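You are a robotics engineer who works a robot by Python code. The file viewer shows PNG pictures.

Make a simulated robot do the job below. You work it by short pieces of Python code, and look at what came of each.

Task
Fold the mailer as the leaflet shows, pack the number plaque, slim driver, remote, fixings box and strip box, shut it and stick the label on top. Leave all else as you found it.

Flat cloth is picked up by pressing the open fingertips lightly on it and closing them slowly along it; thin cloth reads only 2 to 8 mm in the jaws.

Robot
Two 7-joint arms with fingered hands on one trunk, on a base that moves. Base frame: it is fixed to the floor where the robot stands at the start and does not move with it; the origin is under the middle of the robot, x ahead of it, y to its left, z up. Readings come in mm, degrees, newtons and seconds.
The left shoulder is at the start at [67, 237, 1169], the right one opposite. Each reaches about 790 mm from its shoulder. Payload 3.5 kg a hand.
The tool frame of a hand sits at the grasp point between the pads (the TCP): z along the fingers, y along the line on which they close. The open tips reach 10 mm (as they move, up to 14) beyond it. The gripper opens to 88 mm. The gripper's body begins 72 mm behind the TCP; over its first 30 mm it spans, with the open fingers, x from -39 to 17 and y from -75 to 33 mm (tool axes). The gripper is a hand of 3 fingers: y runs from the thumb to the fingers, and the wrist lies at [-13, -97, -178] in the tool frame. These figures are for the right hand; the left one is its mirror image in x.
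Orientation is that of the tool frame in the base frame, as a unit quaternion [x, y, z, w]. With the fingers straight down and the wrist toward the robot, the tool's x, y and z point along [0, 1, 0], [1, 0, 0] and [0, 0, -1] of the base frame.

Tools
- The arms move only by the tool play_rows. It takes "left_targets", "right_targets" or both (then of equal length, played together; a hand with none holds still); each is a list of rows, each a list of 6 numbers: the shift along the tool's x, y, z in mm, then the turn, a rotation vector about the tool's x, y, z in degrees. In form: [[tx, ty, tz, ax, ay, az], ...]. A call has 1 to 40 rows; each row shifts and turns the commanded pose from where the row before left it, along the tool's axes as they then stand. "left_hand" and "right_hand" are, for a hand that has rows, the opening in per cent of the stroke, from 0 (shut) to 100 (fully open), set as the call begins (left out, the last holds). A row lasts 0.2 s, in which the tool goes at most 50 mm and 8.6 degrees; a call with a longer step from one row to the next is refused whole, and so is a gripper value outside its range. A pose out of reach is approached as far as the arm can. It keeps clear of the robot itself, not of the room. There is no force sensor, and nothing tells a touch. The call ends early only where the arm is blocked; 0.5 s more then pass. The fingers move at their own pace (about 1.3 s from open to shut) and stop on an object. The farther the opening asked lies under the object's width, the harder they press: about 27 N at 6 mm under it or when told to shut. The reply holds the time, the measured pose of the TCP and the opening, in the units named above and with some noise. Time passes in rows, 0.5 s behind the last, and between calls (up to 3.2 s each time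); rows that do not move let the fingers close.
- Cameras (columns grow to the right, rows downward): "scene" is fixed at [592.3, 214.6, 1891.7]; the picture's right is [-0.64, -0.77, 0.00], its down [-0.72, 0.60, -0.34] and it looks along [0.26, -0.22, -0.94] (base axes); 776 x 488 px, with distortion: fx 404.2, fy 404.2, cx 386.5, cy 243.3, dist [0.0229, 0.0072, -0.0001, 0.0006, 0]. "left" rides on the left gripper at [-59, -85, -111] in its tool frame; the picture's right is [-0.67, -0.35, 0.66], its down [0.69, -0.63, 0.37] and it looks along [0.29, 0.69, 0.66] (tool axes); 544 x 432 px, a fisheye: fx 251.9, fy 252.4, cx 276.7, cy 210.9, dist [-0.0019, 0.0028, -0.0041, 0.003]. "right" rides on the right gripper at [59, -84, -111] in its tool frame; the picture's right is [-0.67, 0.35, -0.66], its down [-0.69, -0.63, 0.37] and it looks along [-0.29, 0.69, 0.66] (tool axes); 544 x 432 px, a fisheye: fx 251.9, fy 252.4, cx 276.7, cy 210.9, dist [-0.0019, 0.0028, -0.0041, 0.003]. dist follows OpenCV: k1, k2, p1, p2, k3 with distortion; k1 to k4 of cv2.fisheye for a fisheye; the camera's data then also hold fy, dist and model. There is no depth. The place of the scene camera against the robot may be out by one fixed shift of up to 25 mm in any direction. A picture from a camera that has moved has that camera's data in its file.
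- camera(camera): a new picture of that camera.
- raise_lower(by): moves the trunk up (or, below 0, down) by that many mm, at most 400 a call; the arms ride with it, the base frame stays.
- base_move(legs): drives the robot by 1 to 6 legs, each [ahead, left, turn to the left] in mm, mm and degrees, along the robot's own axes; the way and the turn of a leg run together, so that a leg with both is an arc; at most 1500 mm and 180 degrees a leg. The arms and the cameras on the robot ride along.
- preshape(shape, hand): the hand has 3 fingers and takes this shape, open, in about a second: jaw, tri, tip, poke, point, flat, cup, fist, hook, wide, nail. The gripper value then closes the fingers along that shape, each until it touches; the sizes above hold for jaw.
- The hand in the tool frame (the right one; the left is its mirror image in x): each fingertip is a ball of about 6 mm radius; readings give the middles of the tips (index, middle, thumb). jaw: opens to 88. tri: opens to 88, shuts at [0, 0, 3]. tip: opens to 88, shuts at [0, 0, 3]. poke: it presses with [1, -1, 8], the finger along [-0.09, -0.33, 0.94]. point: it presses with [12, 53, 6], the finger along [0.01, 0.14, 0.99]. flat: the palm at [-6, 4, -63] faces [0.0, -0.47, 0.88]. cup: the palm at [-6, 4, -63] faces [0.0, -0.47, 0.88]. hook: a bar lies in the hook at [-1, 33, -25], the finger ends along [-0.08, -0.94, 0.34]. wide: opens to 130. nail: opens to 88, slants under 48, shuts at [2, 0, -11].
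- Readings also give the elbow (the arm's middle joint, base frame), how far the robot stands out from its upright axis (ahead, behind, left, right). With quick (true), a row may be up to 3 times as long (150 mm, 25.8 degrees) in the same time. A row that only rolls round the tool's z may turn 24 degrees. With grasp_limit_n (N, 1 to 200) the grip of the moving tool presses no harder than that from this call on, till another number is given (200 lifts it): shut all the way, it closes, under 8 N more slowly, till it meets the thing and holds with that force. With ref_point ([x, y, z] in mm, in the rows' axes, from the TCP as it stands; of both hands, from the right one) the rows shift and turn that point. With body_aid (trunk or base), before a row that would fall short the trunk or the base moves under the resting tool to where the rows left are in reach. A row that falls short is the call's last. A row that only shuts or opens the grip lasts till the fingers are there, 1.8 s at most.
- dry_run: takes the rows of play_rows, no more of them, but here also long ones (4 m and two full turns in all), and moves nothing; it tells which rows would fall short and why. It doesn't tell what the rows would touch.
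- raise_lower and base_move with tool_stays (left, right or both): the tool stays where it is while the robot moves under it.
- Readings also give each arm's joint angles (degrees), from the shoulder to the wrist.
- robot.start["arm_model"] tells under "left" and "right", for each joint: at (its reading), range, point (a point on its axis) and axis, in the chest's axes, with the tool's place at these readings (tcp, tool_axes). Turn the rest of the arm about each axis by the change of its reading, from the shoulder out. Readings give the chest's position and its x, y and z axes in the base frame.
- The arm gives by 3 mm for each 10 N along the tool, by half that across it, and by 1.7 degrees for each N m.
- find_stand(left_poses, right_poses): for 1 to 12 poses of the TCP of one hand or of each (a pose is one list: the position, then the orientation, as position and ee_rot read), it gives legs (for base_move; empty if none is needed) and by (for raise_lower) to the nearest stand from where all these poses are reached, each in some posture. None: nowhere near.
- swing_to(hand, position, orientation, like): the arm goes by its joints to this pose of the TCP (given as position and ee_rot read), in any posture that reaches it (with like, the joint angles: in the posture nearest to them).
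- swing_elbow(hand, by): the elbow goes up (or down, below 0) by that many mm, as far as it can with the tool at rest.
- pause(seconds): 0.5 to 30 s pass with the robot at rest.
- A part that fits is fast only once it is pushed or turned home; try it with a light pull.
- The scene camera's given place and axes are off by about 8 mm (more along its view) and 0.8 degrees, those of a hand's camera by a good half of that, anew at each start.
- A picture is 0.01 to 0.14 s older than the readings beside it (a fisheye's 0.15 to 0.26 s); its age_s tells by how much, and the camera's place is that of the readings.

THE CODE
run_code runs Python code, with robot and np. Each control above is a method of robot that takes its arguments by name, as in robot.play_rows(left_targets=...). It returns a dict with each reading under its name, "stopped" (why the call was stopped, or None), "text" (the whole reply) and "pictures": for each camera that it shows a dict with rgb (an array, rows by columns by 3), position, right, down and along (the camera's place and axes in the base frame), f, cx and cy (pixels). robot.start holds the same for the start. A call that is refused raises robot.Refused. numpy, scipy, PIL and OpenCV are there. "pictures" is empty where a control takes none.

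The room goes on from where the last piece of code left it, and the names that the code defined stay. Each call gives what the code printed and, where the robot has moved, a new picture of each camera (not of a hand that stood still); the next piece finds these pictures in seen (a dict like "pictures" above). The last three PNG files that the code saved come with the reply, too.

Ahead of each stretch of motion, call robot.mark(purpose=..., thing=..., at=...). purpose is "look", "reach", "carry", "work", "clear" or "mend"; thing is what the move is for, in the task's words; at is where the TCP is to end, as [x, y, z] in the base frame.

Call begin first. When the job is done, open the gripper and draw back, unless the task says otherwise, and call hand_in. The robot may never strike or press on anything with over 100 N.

Request:
begin()

```text
The code runs in /workdir/runs/start0.
clock: 0.0
left_position: [556.8, 161.5, 1089.4]
left_ee_rot: [0.707, 0.707, -0.001, -0.001]
left_gripper_width: 87.6
left_shape: jaw
left_fingertips: [[-5.0, 48.2, 2.0], [9.7, 50.3, 3.0], [0.5, -50.5, 1.4]]
left_joint angles: [69.8, -14.5, 27.1, 104.1, 37.3, -155.4, 50.8]
left_elbow: [309.1, 118.2, 1032.4]
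right_position: [498.8, -298.8, 990.5]
right_ee_rot: [0.708, 0.707, 0.0, 0.0]
right_gripper_width: 87.5
right_shape: jaw
right_fingertips: [[5.0, 49.1, 2.4], [-9.3, 50.2, 3.2], [-0.4, -50.7, 0.9]]
right_joint angles: [40.8, 9.1, 22.1, 120.1, 77.4, -160.6, 63.4]
right_elbow: [247.6, -270.7, 928.6]
trunk travel left (down, up): [-239.0, 215.0]
robot x, y, heading: [0.2, 3.1, 0.1]
stands out: [621.0, 260.0, 318.0, 365.0]
chest position: [11.0, -0.1, 1162.1]
chest axes: [[0.992, 0.0001, -0.1265], [0.0, 1.0, 0.0007], [0.1265, -0.0007, 0.992]]
at 0 s; pictures: scene, right, left
```

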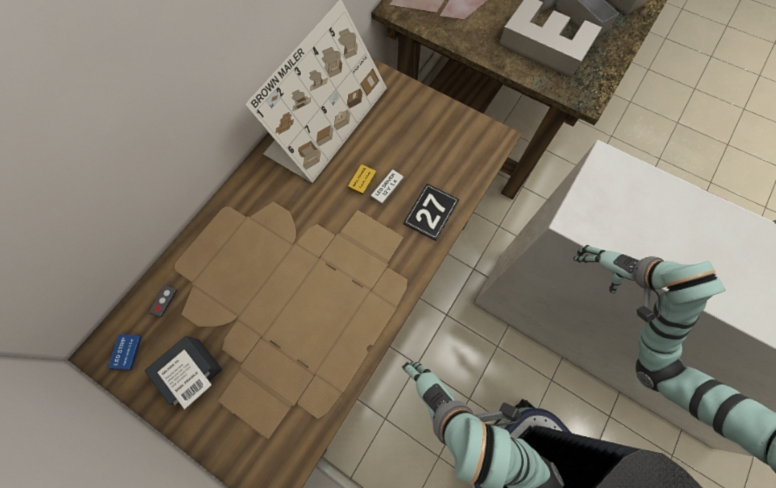

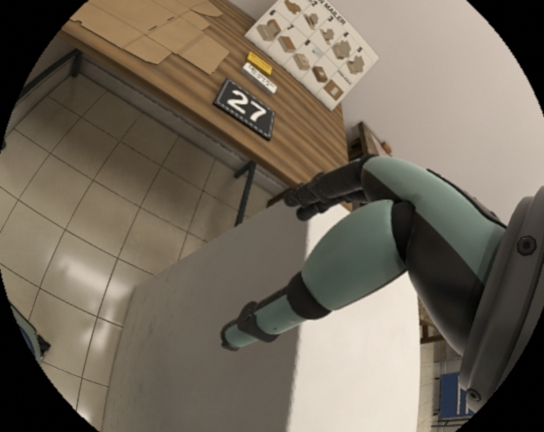

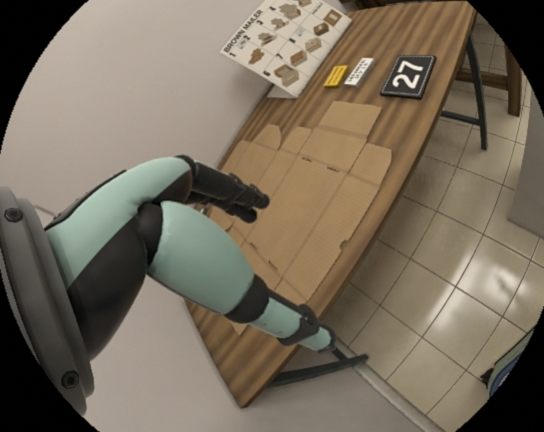

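```python
from PIL import Image
import cv2, json
print(robot.start.keys())
for k,v in robot.start.items():
    if k not in('pictures','text'): print(k, v)
P=robot.start['pictures']
for c,p in P.items():
    print(c,{k:(v if k!='rgb' else v.shape) for k,v in p.items()})
def crop(p,box,s,name):
    im=Image.fromarray(p['rgb'] if isinstance(p,dict) else p).crop(box)
    im=im.resize((int(im.width*s),int(im.height*s)),Image.LANCZOS); im.save(name)
crop(P['scene'],(230,0,400,190),6,'a.png')
crop(P['scene'],(90,150,470,470),3.5,'b.png')
crop(P['right'],(230,0,390,120),7,'c.png')
```

```text
dict_keys(['stopped', 'text', 'clock', 'left_position', 'left_ee_rot', 'left_gripper_width', 'left_shape', 'left_fingertips', 'left_joint angles', 'left_elbow', 'right_position', 'right_ee_rot', 'right_gripper_width', 'right_shape', 'right_fingertips', 'right_joint angles', 'right_elbow', 'trunk travel left (down, up)', 'robot x, y, heading', 'stands out', 'chest position', 'chest axes', 'pictures', 'arm_model'])
stopped None
clock 0.0
left_position [556.8, 161.5, 1089.4]
left_ee_rot [0.707, 0.707, -0.001, -0.001]
left_gripper_width 87.6
left_shape jaw
left_fingertips [[-5.0, 48.2, 2.0], [9.7, 50.3, 3.0], [0.5, -50.5, 1.4]]
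left_joint angles [69.8, -14.5, 27.1, 104.1, 37.3, -155.4, 50.8]
left_elbow [309.1, 118.2, 1032.4]
right_position [498.8, -298.8, 990.5]
right_ee_rot [0.708, 0.707, 0.0, 0.0]
right_gripper_width 87.5
right_shape jaw
right_fingertips [[5.0, 49.1, 2.4], [-9.3, 50.2, 3.2], [-0.4, -50.7, 0.9]]
right_joint angles [40.8, 9.1, 22.1, 120.1, 77.4, -160.6, 63.4]
right_elbow [247.6, -270.7, 928.6]
trunk travel left (down, up) [-239.0, 215.0]
robot x, y, heading [0.2, 3.1, 0.1]
stands out [621.0, 260.0, 318.0, 365.0]
chest position [11.0, -0.1, 1162.1]
chest axes [[0.992, 0.0001, -0.1265], [0.0, 1.0, 0.0007], [0.1265, -0.0007, 0.992]]
arm_model {'left': {'at': [69.78, -14.5, 27.08, 104.12, 37.33, -155.43, 50.76], 'range': [[-66.0, 170.0], [-23.0, 147.0], [-147.0, 147.0], [2.0, 144.0], [-164.0, 164.0], [-164.0, 164.0], [-172.0, 172.0]], 'point': [[36.1, 173.8, 0.7], [54.7, 237.4, 13.2], [127.0, 199.8, -25.9], [310.9, 116.6, -93.1], [366.1, 128.4, -15.6], [428.0, 176.0, 162.4], [466.5, 175.9, 123.1]], 'axis': [[0.0009, -0.9555, -0.2949], [0.3426, -0.2767, 0.8978], [-0.7998, 0.4154, 0.4333], [-0.2829, -0.8975, 0.3383], [-0.3183, -0.2448, -0.9158], [-0.8291, -0.5479, -0.1115], [-0.6996, 0.0004, 0.7145]], 'slides': [False, False, False, False, False, False, False], 'tcp': [547.0, 163.2, -1.5], 'tool_axes': [[-0.0001, 1.0, -0.0006], [0.9917, 0.0001, 0.1287], [0.1287, -0.0006, -0.9917]]}, 'right': {'at': [40.79, 9.1, 22.1, 120.11, 77.44, -160.63, 63.4], 'range': [[-66.0, 170.0], [-23.0, 147.0], [-147.0, 147.0], [2.0, 144.0], [-164.0, 164.0], [-164.0, 164.0], [-172.0, 172.0]], 'point': [[36.0, -172.2, 1.0], [49.0, -238.2, 5.7], [107.7, -246.1, -62.6], [265.7, -270.0, -203.0], [320.9, -285.8, -126.1], [381.0, -309.0, 57.3], [419.5, -309.0, 18.0]], 'axis': [[-0.0011, -0.9551, 0.2962], [-0.7551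, -0.1934, -0.6264], [0.6492, -0.0877, -0.7555], [-0.1997, -0.9781, -0.058], [0.3091, -0.1191, 0.9435], [0.9029, -0.3878, 0.1853], [0.7001, -0.001, -0.7141]], 'slides': [False, False, False, False, False, False, False], 'tcp': [500.0, -296.5, -106.5], 'tool_axes': [[0.0003, 1.0, -0.0011], [0.9916, -0.0002, 0.1294], [0.1294, -0.0011, -0.9916]]}}
scene {'position': array([ 592.3,  214.6, 1891.7]), 'right': array([-0.64  , -0.7684,  0.    ]), 'down': array([-0.7231,  0.6023, -0.3381]), 'along': array([ 0.2598, -0.2164, -0.9411]), 'f': 404.2, 'cx': 386.5, 'cy': 243.3, 'fy': 404.2, 'dist': array([ 0.0229,  0.0072, -0.0001,  0.0006,  0.    ]), 'model': 'radial', 'age_s': 0.059, 'rgb': (488, 776, 3)}
right {'position': array([ 411.9, -238.3, 1101.3]), 'right': array([ 0.3486, -0.6706,  0.6547]), 'down': array([-0.6305, -0.6847, -0.3655]), 'along': array([ 0.6934, -0.2854, -0.6616]), 'f': 251.9, 'cx': 276.7, 'cy': 210.9, 'fy': 252.4, 'dist': array([-0.0019,  0.0028, -0.0041,  0.003 ]), 'model': 'fisheye', 'age_s': 0.179, 'rgb': (432, 544, 3)}
left {'position': array([ 473.5,  102.9, 1199.4]), 'right': array([-0.3493, -0.6696, -0.6555]), 'down': array([-0.6294,  0.6859, -0.3654]), 'along': array([ 0.6942,  0.2849, -0.6609]), 'f': 251.9, 'cx': 276.7, 'cy': 210.9, 'fy': 252.4, 'dist': array([-0.0019,  0.0028, -0.0041,  0.003 ]), 'model': 'fisheye', 'age_s': 0.212, 'rgb': (432, 544, 3)}
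at 0 s; pictures: a.png, b.png, c.png
```

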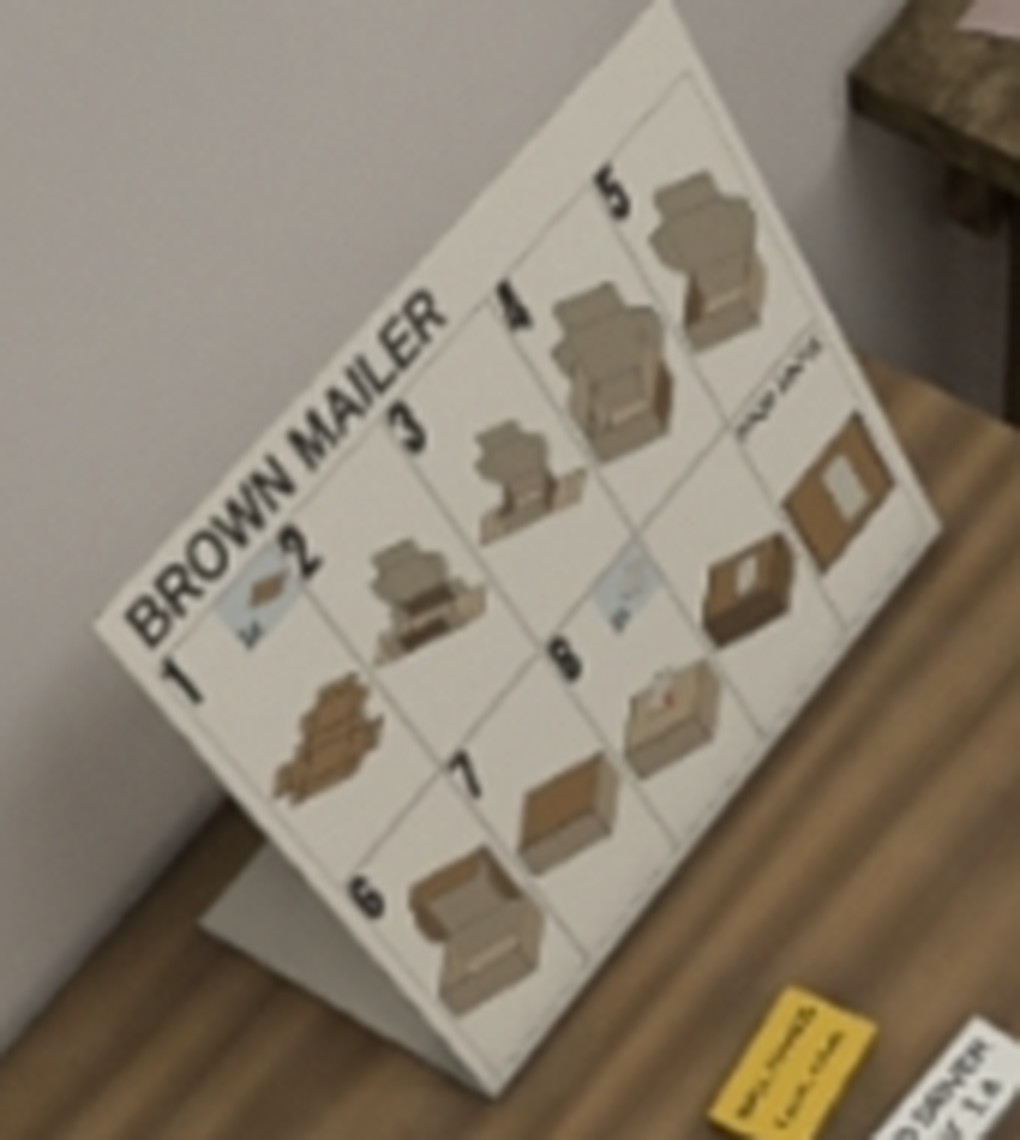

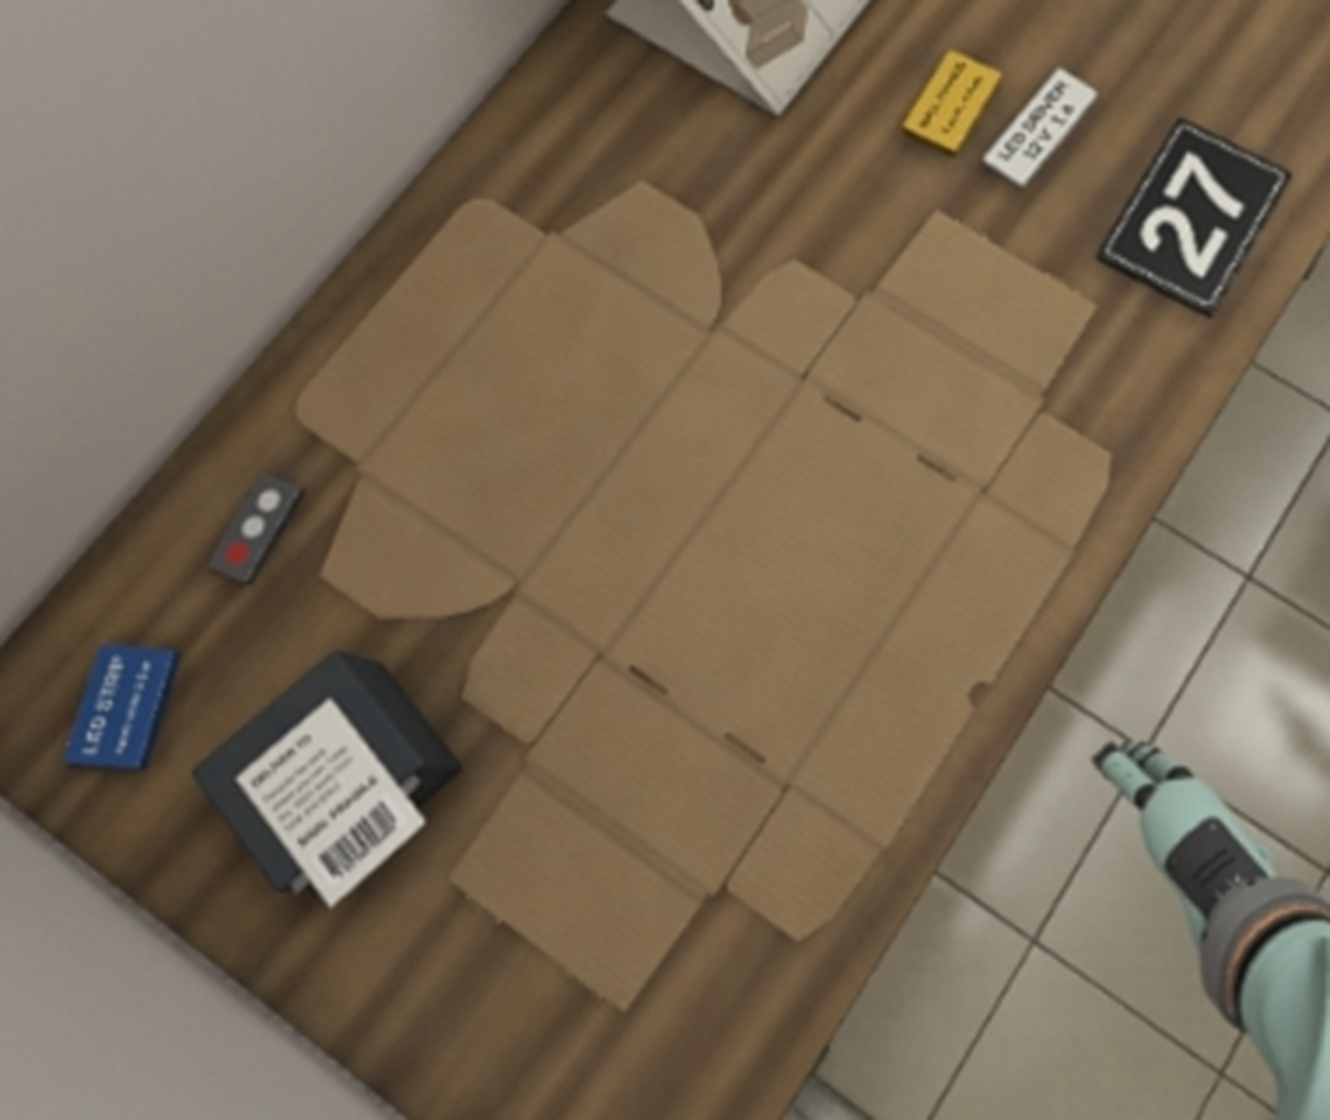

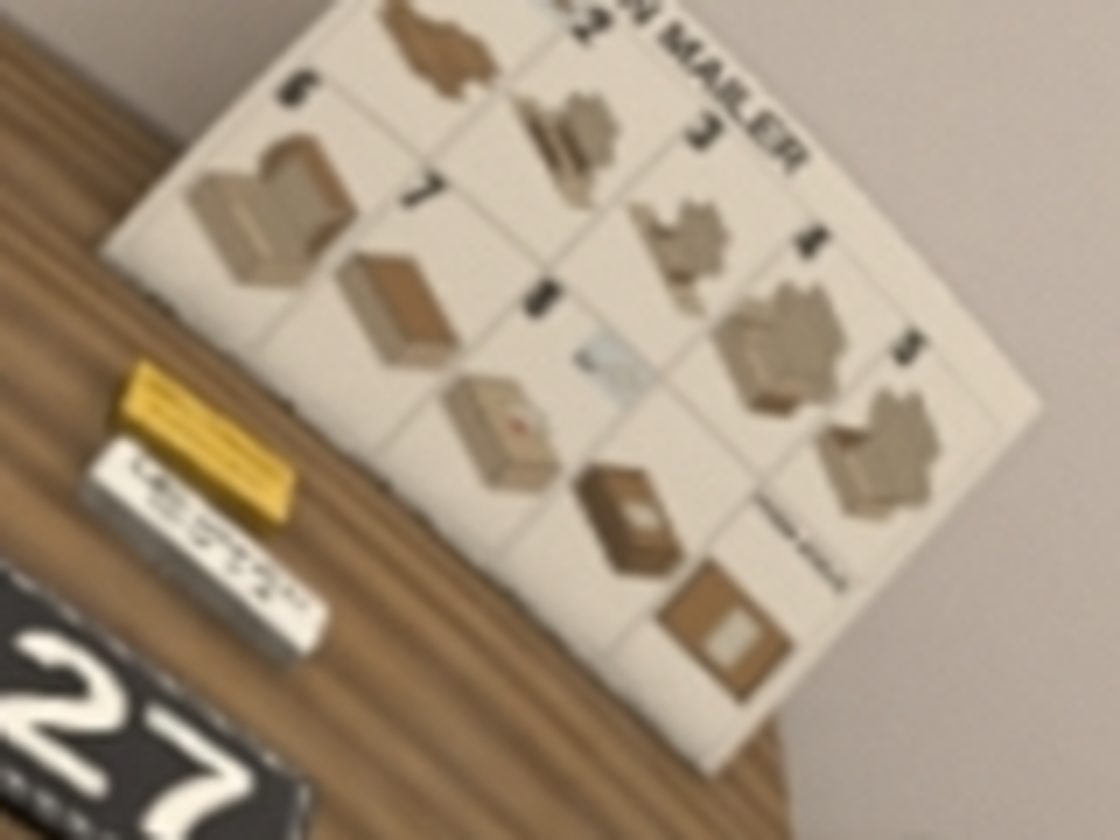

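```python
from scipy.spatial.transform import Rotation as Rot
from scipy.optimize import least_squares
import time
def ray(p,uv):
    uv=np.array(uv,float).reshape(-1,1,2)
    K=np.array([[p['f'],0,p['cx']],[0,p['fy'],p['cy']],[0,0,1]])
    if p['model']=='fisheye': n=cv2.fisheye.undistortPoints(uv,K,np.array(p['dist'],float))
    else: n=cv2.undistortPoints(uv,K,np.array(p['dist'],float))
    n=n.reshape(-1,2)
    d=n[:,:1]*p['right']+n[:,1:]*p['down']+p['along']
    return d/np.linalg.norm(d,axis=1,keepdims=True)
def proj(p,X):
    X=np.array(X,float).reshape(-1,3)-p['position']
    c=np.stack([X@p['right'],X@p['down'],X@p['along']],1)
    if p['model']=='fisheye':
        r=np.hypot(c[:,0],c[:,1])+1e-9; th=np.arctan2(r,c[:,2]); k=p['dist']
        td=th*(1+k[0]*th**2+k[1]*th**4+k[2]*th**6+k[3]*th**8)
        return np.stack([p['f']*td*c[:,0]/r+p['cx'],p['fy']*td*c[:,1]/r+p['cy']],1)
    x=c[:,0]/c[:,2];y=c[:,1]/c[:,2];r2=x*x+y*y;k1,k2,p1,p2,k3=p['dist']
    g=1+k1*r2+k2*r2*r2+k3*r2**3
    return np.stack([p['f']*(x*g+2*p1*x*y+p2*(r2+2*x*x))+p['cx'],p['fy']*(y*g+p1*(r2+2*y*y)+2*p2*x*y)+p['cy']],1)
def onz(p,uv,z):
    d=ray(p,uv); t=(z-p['position'][2])/d[:,2]
    return p['position']+d*t[:,None]
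def tri(obs):
    A=np.zeros((3,3));b=np.zeros(3)
    for p,uv in obs:
        d=ray(p,uv)[0];M=np.eye(3)-np.outer(d,d);A+=M;b+=M@p['position']
    X=np.linalg.solve(A,b)
    return X,[np.round(proj(p,X)[0]-np.array(uv),1) for p,uv in obs]
def avg(cam,n=8):
    ims=[]
    for i in range(n):
        r=robot.camera(camera=cam); p=r['pictures'][cam]; ims.append(p['rgb'].astype(float))
    p=dict(p); p['rgb']=np.clip(np.mean(ims,0)+.5,0,255).astype(np.uint8); p['clock']=r.get('clock')
    return p
S0=avg('scene');L0=avg('left',6);R0=avg('right',6)
print(S0['clock'],R0['clock'])
src=np.float32([[230+95/6,622/6],[230+668/6,-5/6],[230+940/6,528/6],[230+495/6,1098/6]])-0.5
H=cv2.getPerspectiveTransform(src,np.float32([[0,0],[1500,0],[1500,1000],[0,1000]]))
Image.fromarray(cv2.warpPerspective(S0['rgb'],H,(1500,1000),flags=cv2.INTER_LANCZOS4)).save('a.png')
crop(L0,(200,0,500,330),4,'b.png')
crop(R0,(50,0,390,200),4,'c.png')
```

```text
None None
at 0 s; pictures: a.png, b.png, c.png
```

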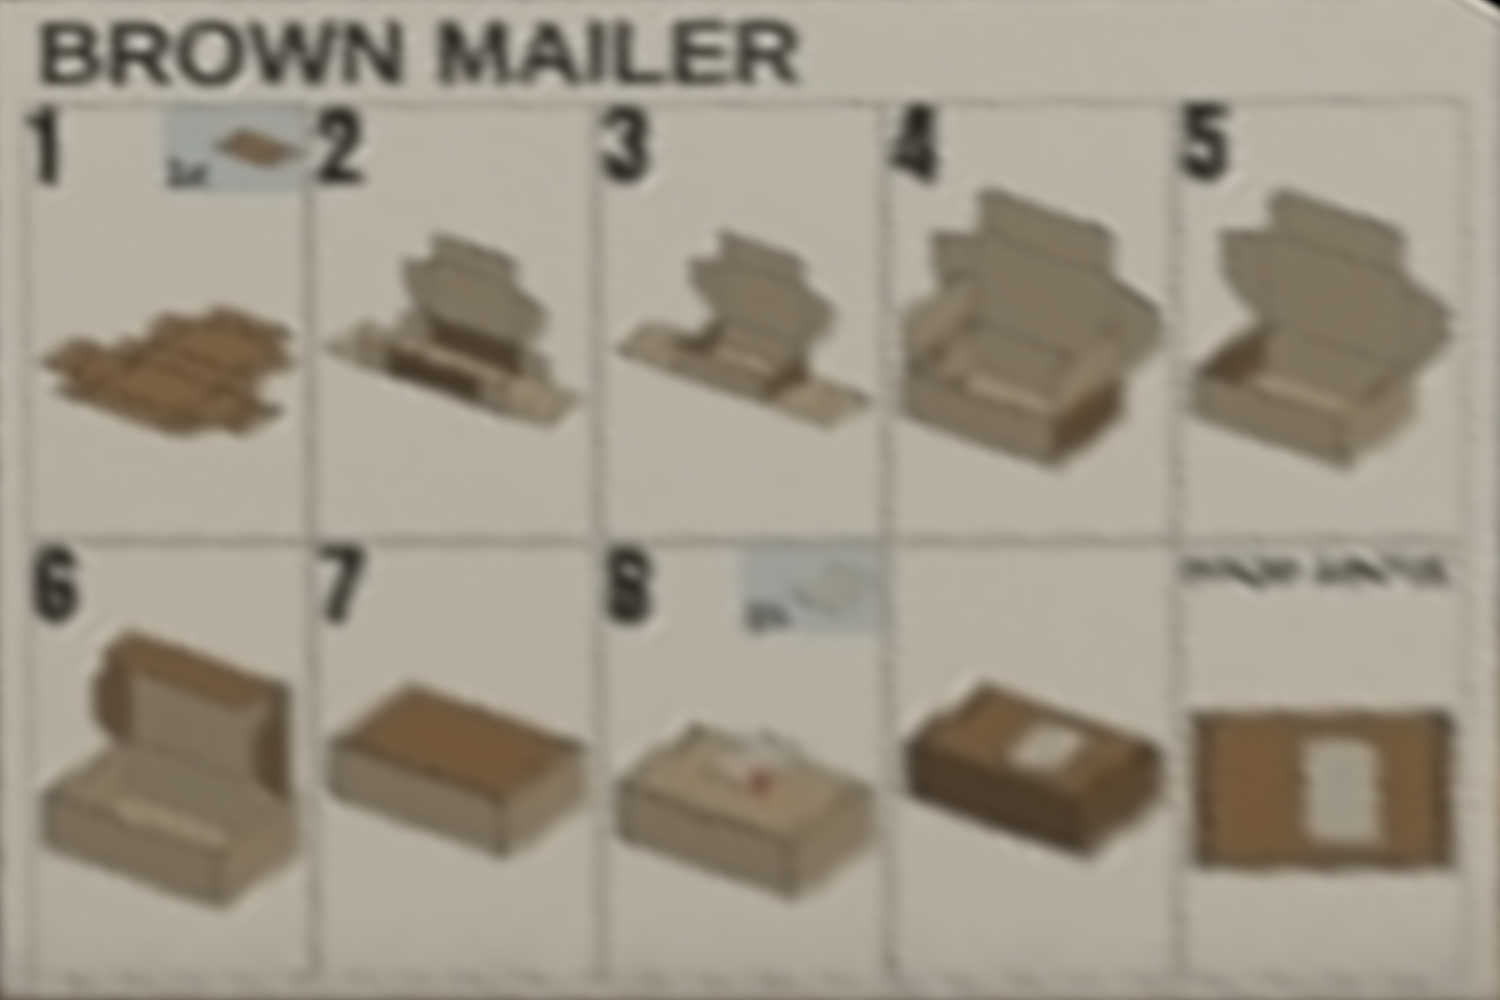

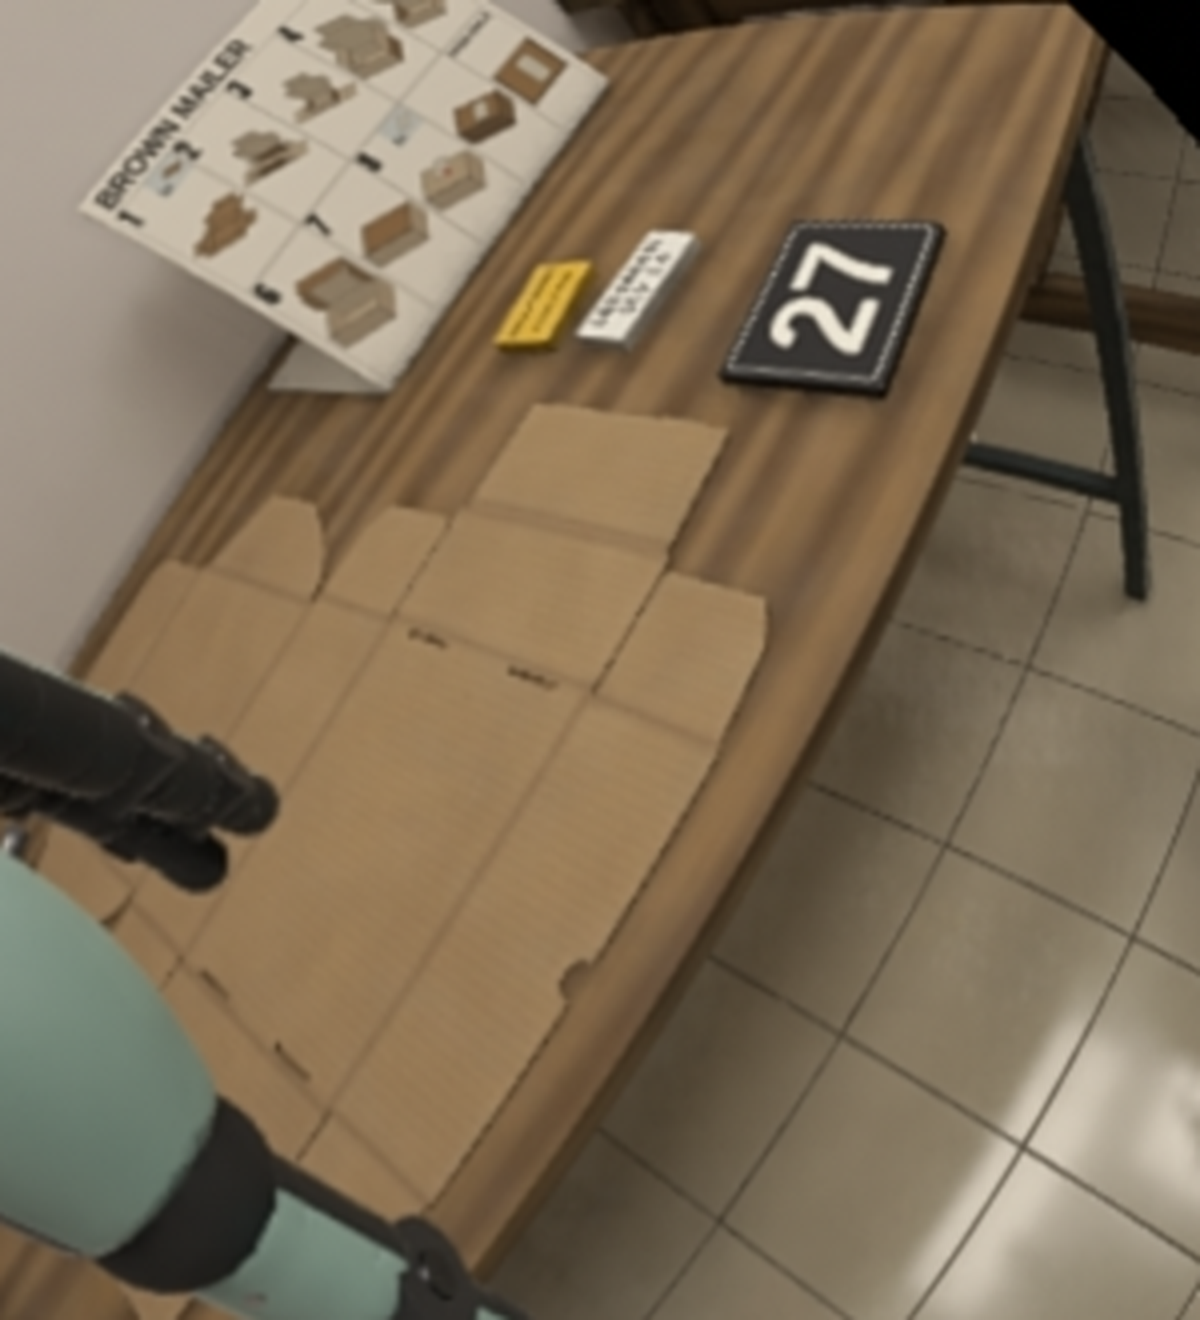

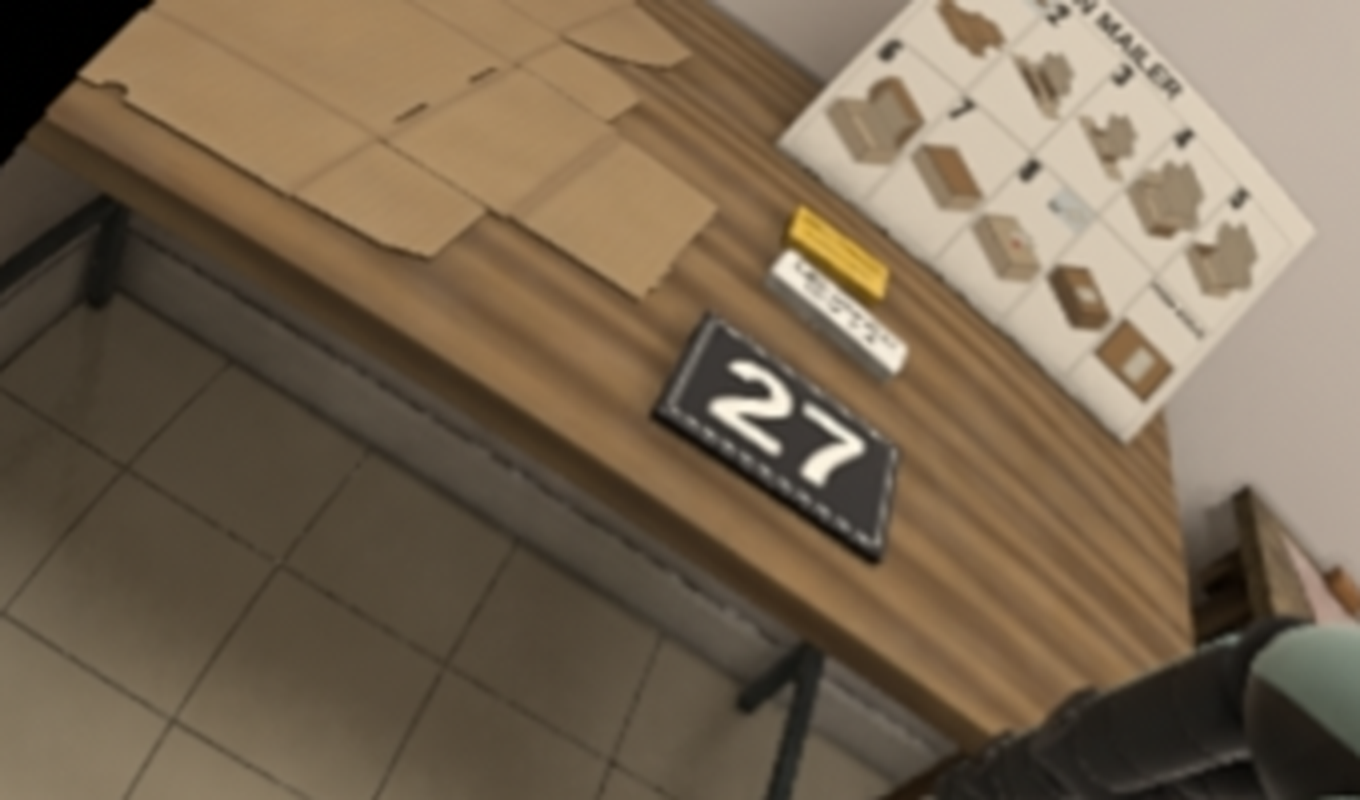

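```python
def s_(x,y): return (90+x/3.5-.5,150+y/3.5-.5)
def l_(x,y): return (200+x/4-.5,y/4-.5)
def r_(x,y): return (50+x/4-.5,y/4-.5)
pts={'rbasefront':[s_(986,492),l_(593,692),r_(381,139)],
'rbaseback':[s_(805,376),l_(394,616),r_(523,64)],
'rinner_back':[s_(938,210),l_(537,405),r_(718,210)],
'rinner_front':[s_(1096,302),l_(727,429),r_(640,298)],
'ear_fr':[s_(1111,455),l_(767,600),r_(432,257)],
'frontwall_r':[s_(1073,549),l_(717,749),r_(293,194)],
'notch':[s_(980,692),l_(578,976),r_(113,90)],
'slot1':[s_(937,467),l_(532,678),r_(411,112)],
'slot2':[s_(843,408),l_(427,638),r_(482,75)],
'lidflap':[s_(642,181),l_(275,495),r_(692,54)],
'leaf':[s_(780,113),l_(387,392),r_(779,144)],
'lbasefront':[s_(786,786),l_(329,1112)],
'lbaseback':[s_(598,657),l_(183,957)],
}
for k,v in pts.items():
    X,e=tri(list(zip([S0,L0,R0],v)))
    print(k,X.round(1),e)
    if len(v)==3: print('    LR',tri(list(zip([L0,R0],v[1:])))[0].round(1),' SL',tri(list(zip([S0,L0],v[:2])))[0].round(1))
```

```text
rbasefront [815.1  88.7 803.4] [array([-1.4,  1. ]), array([ 2.4, -0.9]), array([ 0.7, -0.8])]
    LR [821.7  93.8 797.2]  SL [812.4  89.3 811.1]
rbaseback [981.9 140.8 802.5] [array([-1.2,  1.3]), array([ 1.3, -1.4]), array([ 0.2, -0.2])]
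    LR [988.7 146.  797.5]  SL [980.9 140.8 804.5]
rinner_back [1029.6  -30.   799.1] [array([-2.1,  1.9]), array([ 2.1, -1. ]), array([ 1.6, -0.3])]
    LR [1038.   -25.1  793.1]  SL [1029.1  -30.6  803. ]
rinner_front [880.6 -77.3 801.8] [array([-2.3,  2. ]), array([ 2.5, -1.1]), array([ 2.2, -0.3])]
    LR [886.6 -72.7 796. ]  SL [881.5 -78.4 804.3]
ear_fr [776.   -5.8 803. ] [array([-1.7,  0.8]), array([ 2.8, -0.8]), array([ 0.8, -0.8])]
    LR [782.6  -1.9 796.6]  SL [773.6  -4.1 811.1]
frontwall_r [738.   65.4 801.8] [array([-1.7,  0.9]), array([ 2.8, -1.4]), array([ 0.3, -0.8])]
    LR [744.2  70.5 795. ]  SL [735.1  66.7 811.2]
notch [699.5 185.7 803.2] [array([-0.7,  0.5]), array([1.9, 0.2]), array([ 0.9, -0.9])]
    LR [702.4 189.5 799.3]  SL [697.7 185.  812.6]
slot1 [854.  106.6 803.1] [array([-1.3,  1.6]), array([ 2., -1.]), array([ 1.2, -0.6])]
    LR [859.1 111.8 798. ]  SL [853.  106.4 807.9]
slot2 [940.2 134.6 802.3] [array([-1.4,  1.7]), array([ 2. , -0.8]), array([ 1.4, -0.6])]
    LR [946.8 140.5 796.9]  SL [938.7 134.1 807.9]
lidflap [1209.2  145.3  800.5] [array([-1.5,  2. ]), array([ 1.1, -1. ]), array([ 1.1, -0.1])]
    LR [1215.9  150.9  796.3]  SL [1209.5  144.2  802.5]
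leaf [1186.5   20.   802.1] [array([-2.3,  2.4]), array([ 1.7, -1.5]), array([ 1.2, -0.1])]
    LR [1198.1   26.5  795.4]  SL [1186.6   19.   804.4]
lbasefront [737.3 334.5 805.9] [array([-0.1,  0.4]), array([ 0.1, -0.5])]
lbaseback [903.5 388.8 801.5] [array([-0.1,  0.3]), array([ 0.1, -0.3])]
at 0 s; pictures: none, as the robot has not moved
```

```python
from PIL import ImageDraw
def ortho(p,z,o,ang,ur,vr,s=1.0,name=None,grid=50):
    # frame: u ahead (angle ang), v left ; picture up=u, left=v
    a=np.radians(ang);eu=np.array([np.cos(a),np.sin(a),0]);ev=np.array([-np.sin(a),np.cos(a),0])
    U=np.arange(ur[1],ur[0],-1/s);V=np.arange(vr[1],vr[0],-1/s)
    VV,UU=np.meshgrid(V,U)
    X=np.array([o[0],o[1],z])+UU[...,None]*eu+VV[...,None]*ev
    uv=proj(p,X.reshape(-1,3)).reshape(len(U),len(V),2).astype(np.float32)
    im=Image.fromarray(cv2.remap(p['rgb'],uv[...,0],uv[...,1],cv2.INTER_CUBIC))
    if grid:
        d=ImageDraw.Draw(im)
        for u in range(int(np.ceil(ur[0]/grid))*grid,int(ur[1]),grid):
            y=(ur[1]-u)*s; d.text((2,y-5),str(u),fill=(255,255,0))
            for v in range(int(np.ceil(vr[0]/grid))*grid,int(vr[1]),grid):
                x=(vr[1]-v)*s; d.line([x-3,y,x+3,y],fill=(0,255,255)); d.line([x,y-3,x,y+3],fill=(0,255,255))
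        for v in range(int(np.ceil(vr[0]/grid))*grid,int(vr[1]),grid):
            d.text(((vr[1]-v)*s-8,2),str(v),fill=(255,255,0))
    if name: im.save(name)
    return im
ortho(S0,802,(859,238),17.6,(-400,600),(-800,700),1.0,'a.png')
ortho(S0,802,(859,238),17.6,(-220,460),(-360,360),2.0,'b.png')
ortho(S0,0,(0,0),0,(-600,1500),(-1200,1000),0.5,'c.png',200)
```

```text
at 0 s; pictures: a.png, b.png, c.png
```

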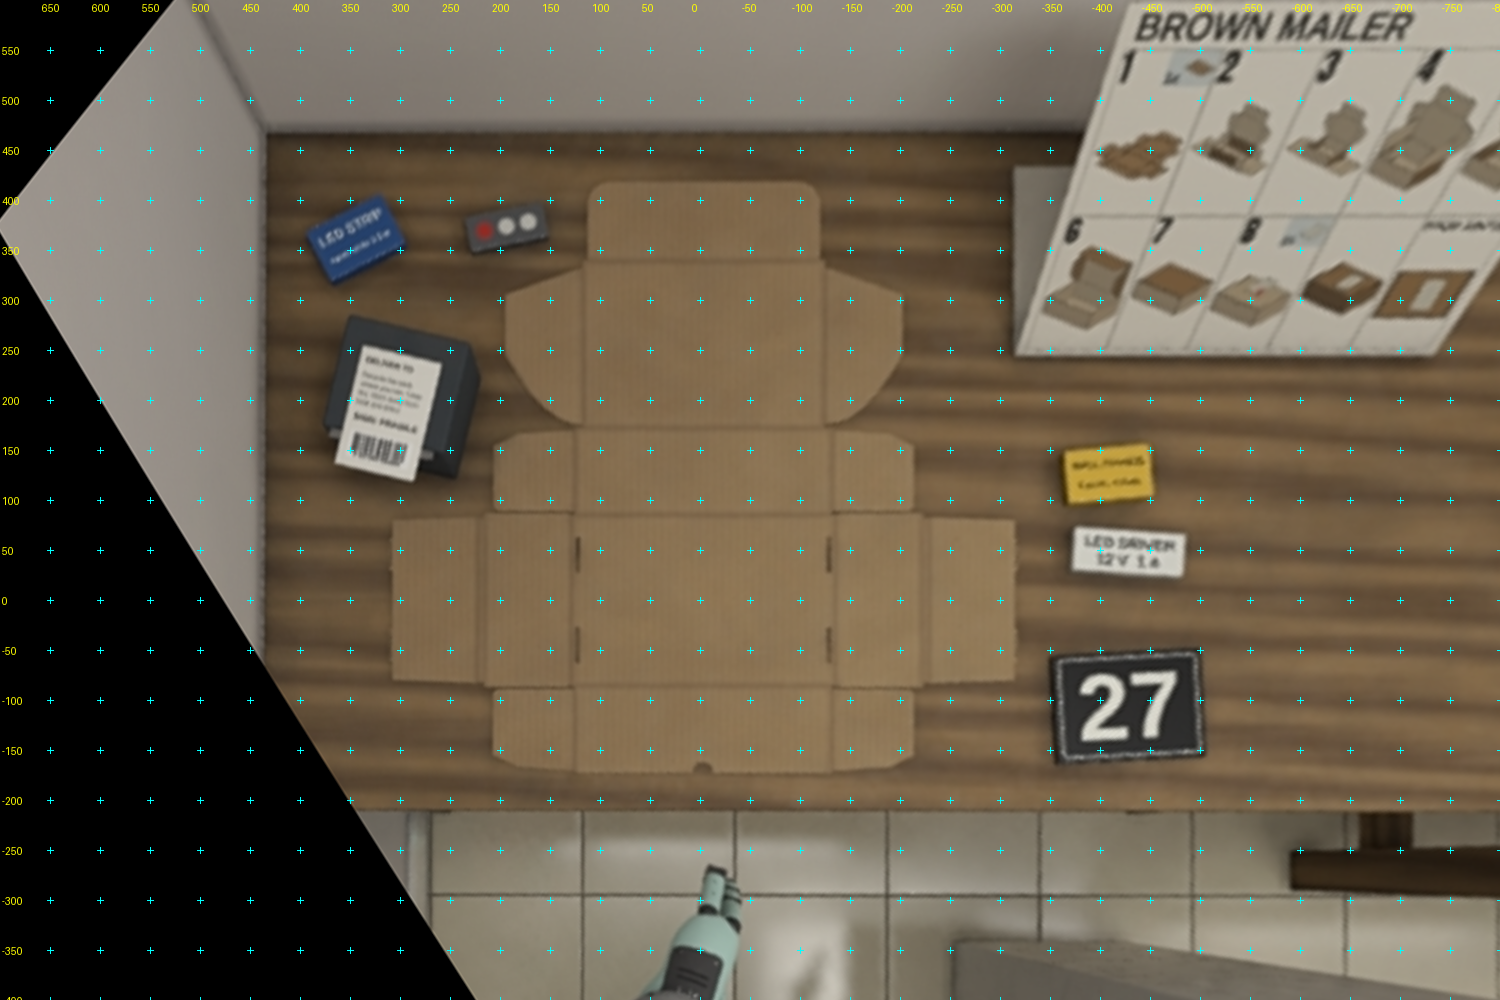

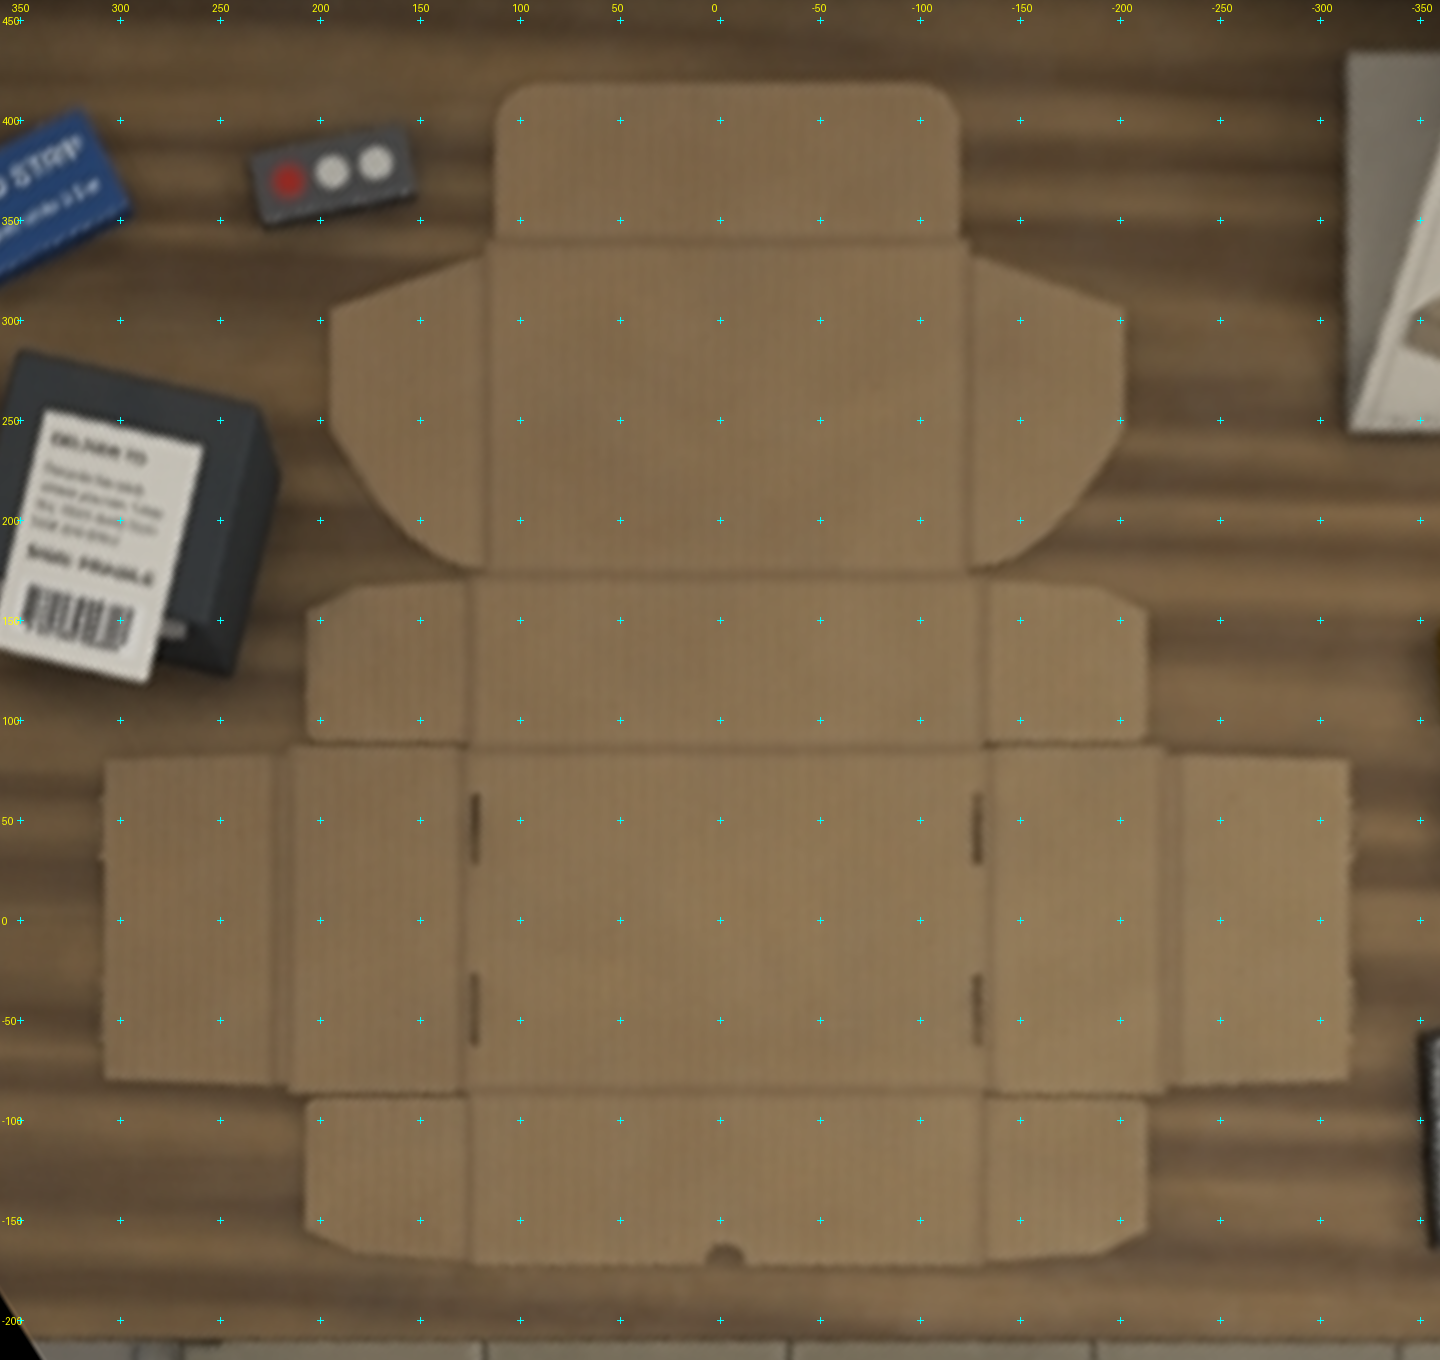

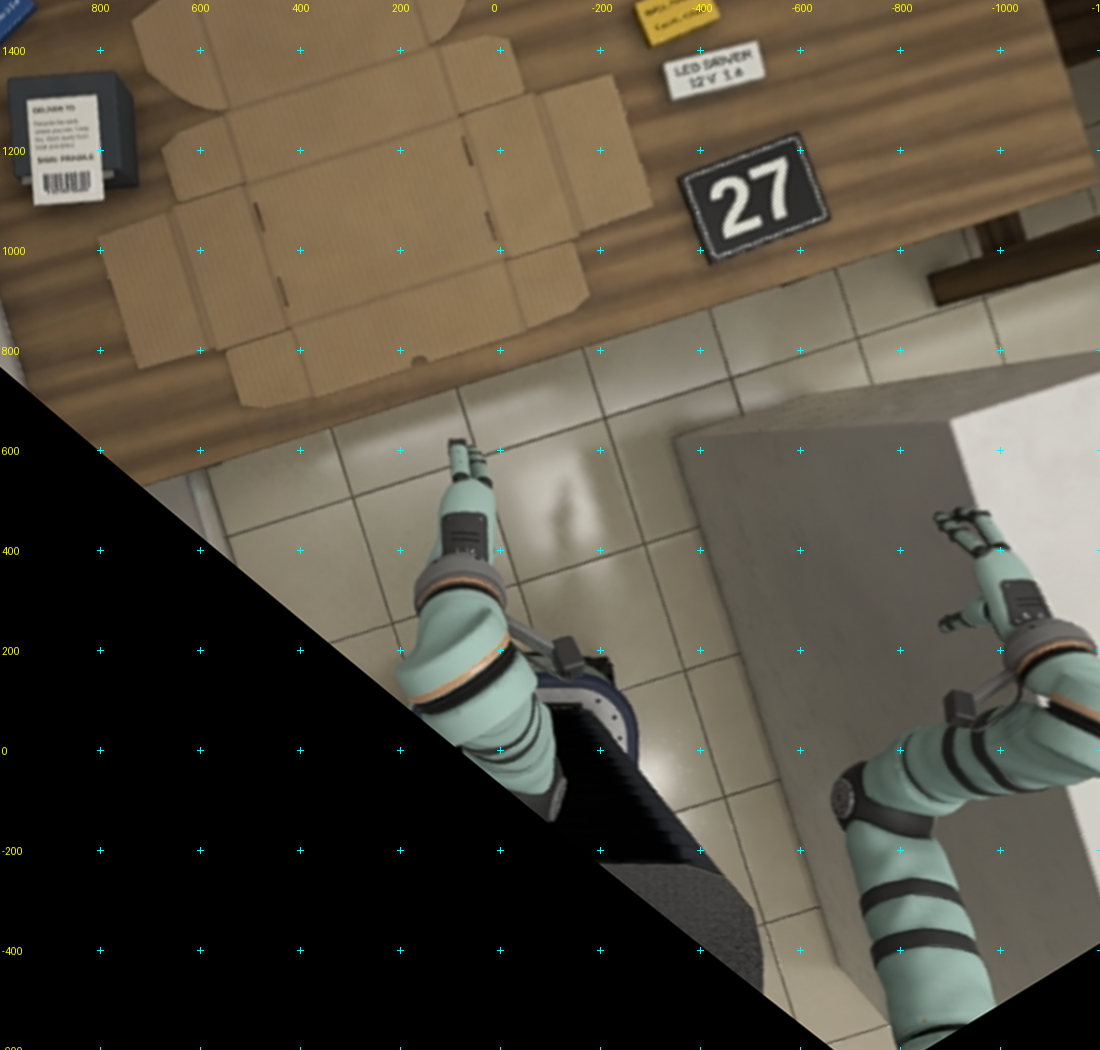

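```python
ANG=17.6; O=np.array([860.,235.,800.])
def frame(o,ang):
    a=np.radians(ang); return np.array(o,float),np.array([[np.cos(a),-np.sin(a),0],[np.sin(a),np.cos(a),0],[0,0,1]])
TO,TR=frame(O,ANG)
def T2W(x): return TO+np.array(x,float)@TR.T
def W2T(x): return (np.array(x,float)-TO)@TR
b=onz(S0,[(476,303)],0)[0]; print('block foot',W2T(b))
for z in (800,850,900,950,1000): print(z,W2T(onz(S0,[(598,141),(549,230),(775,320)],z)).round())
RD=np.array([[0,1,0],[1,0,0],[0,0,-1.]]).T
def Rz(a): return Rot.from_euler('z',a,degrees=True).as_matrix()
def Ry(a): return Rot.from_euler('y',a,degrees=True).as_matrix()
def Rx(a): return Rot.from_euler('x',a,degrees=True).as_matrix()
def ori(yaw=0,pitch=0,roll=0): # table axes; pitch>0: fingers tilt ahead (along tool y)
    return Rz(yaw)@Ry(-pitch)@Rx(roll)@RD
def pose(p,R): return list(T2W(p).round(1))+list(Rot.from_matrix(TR@R).as_quat().round(4))
for name,kw in dict(
 base=dict(left_poses=[pose([0,60,10],ori(-30))],right_poses=[pose([0,-60,10],ori(30))]),
 remote=dict(left_poses=[pose([370,195,10],ori(5))]),
 strip=dict(left_poses=[pose([360,345,10],ori(25))]),
 strip20=dict(left_poses=[pose([360,345,10],ori(25,20))]),
 plaque=dict(right_poses=[pose([-108,-428,10],ori(0)),pose([127,-408,10],ori(0))])).items():
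    r=robot.find_stand(**kw); print(name,r['text'])
crop(S0,(380,330,776,488),3.5,'a.png')
crop(L0,(180,280,544,432),3.5,'b.png')
```

```text
block foot [-411.56981164 -486.44483928 -800.        ]
800 [[ -424.  -911.     0.]
 [ -424.  -556.     0.]
 [-1022.  -637.     0.]]
850 [[-416. -867.   50.]
 [-416. -528.   50.]
 [-987. -605.   50.]]
900 [[-409. -822.  100.]
 [-409. -500.  100.]
 [-952. -573.  100.]]
950 [[-401. -778.  150.]
 [-401. -472.  150.]
 [-917. -541.  150.]]
1000 [[-394. -733.  200.]
 [-394. -443.  200.]
 [-882. -509.  200.]]
base legs: [[300.0, 150.0, 0.0]]
by: -100.0
remote legs: [[450.0, 150.0, 0.0]]
by: -200.0
strip legs: [[525.0, 150.0, 0.0]]
by: -100.0
strip20 legs: [[375.0, 225.0, 0.0]]
by: -200.0
plaque legs: [[450.0, 75.0, 0.0]]
by: -100.0
at 0 s; pictures: scene, a.png, b.png
```

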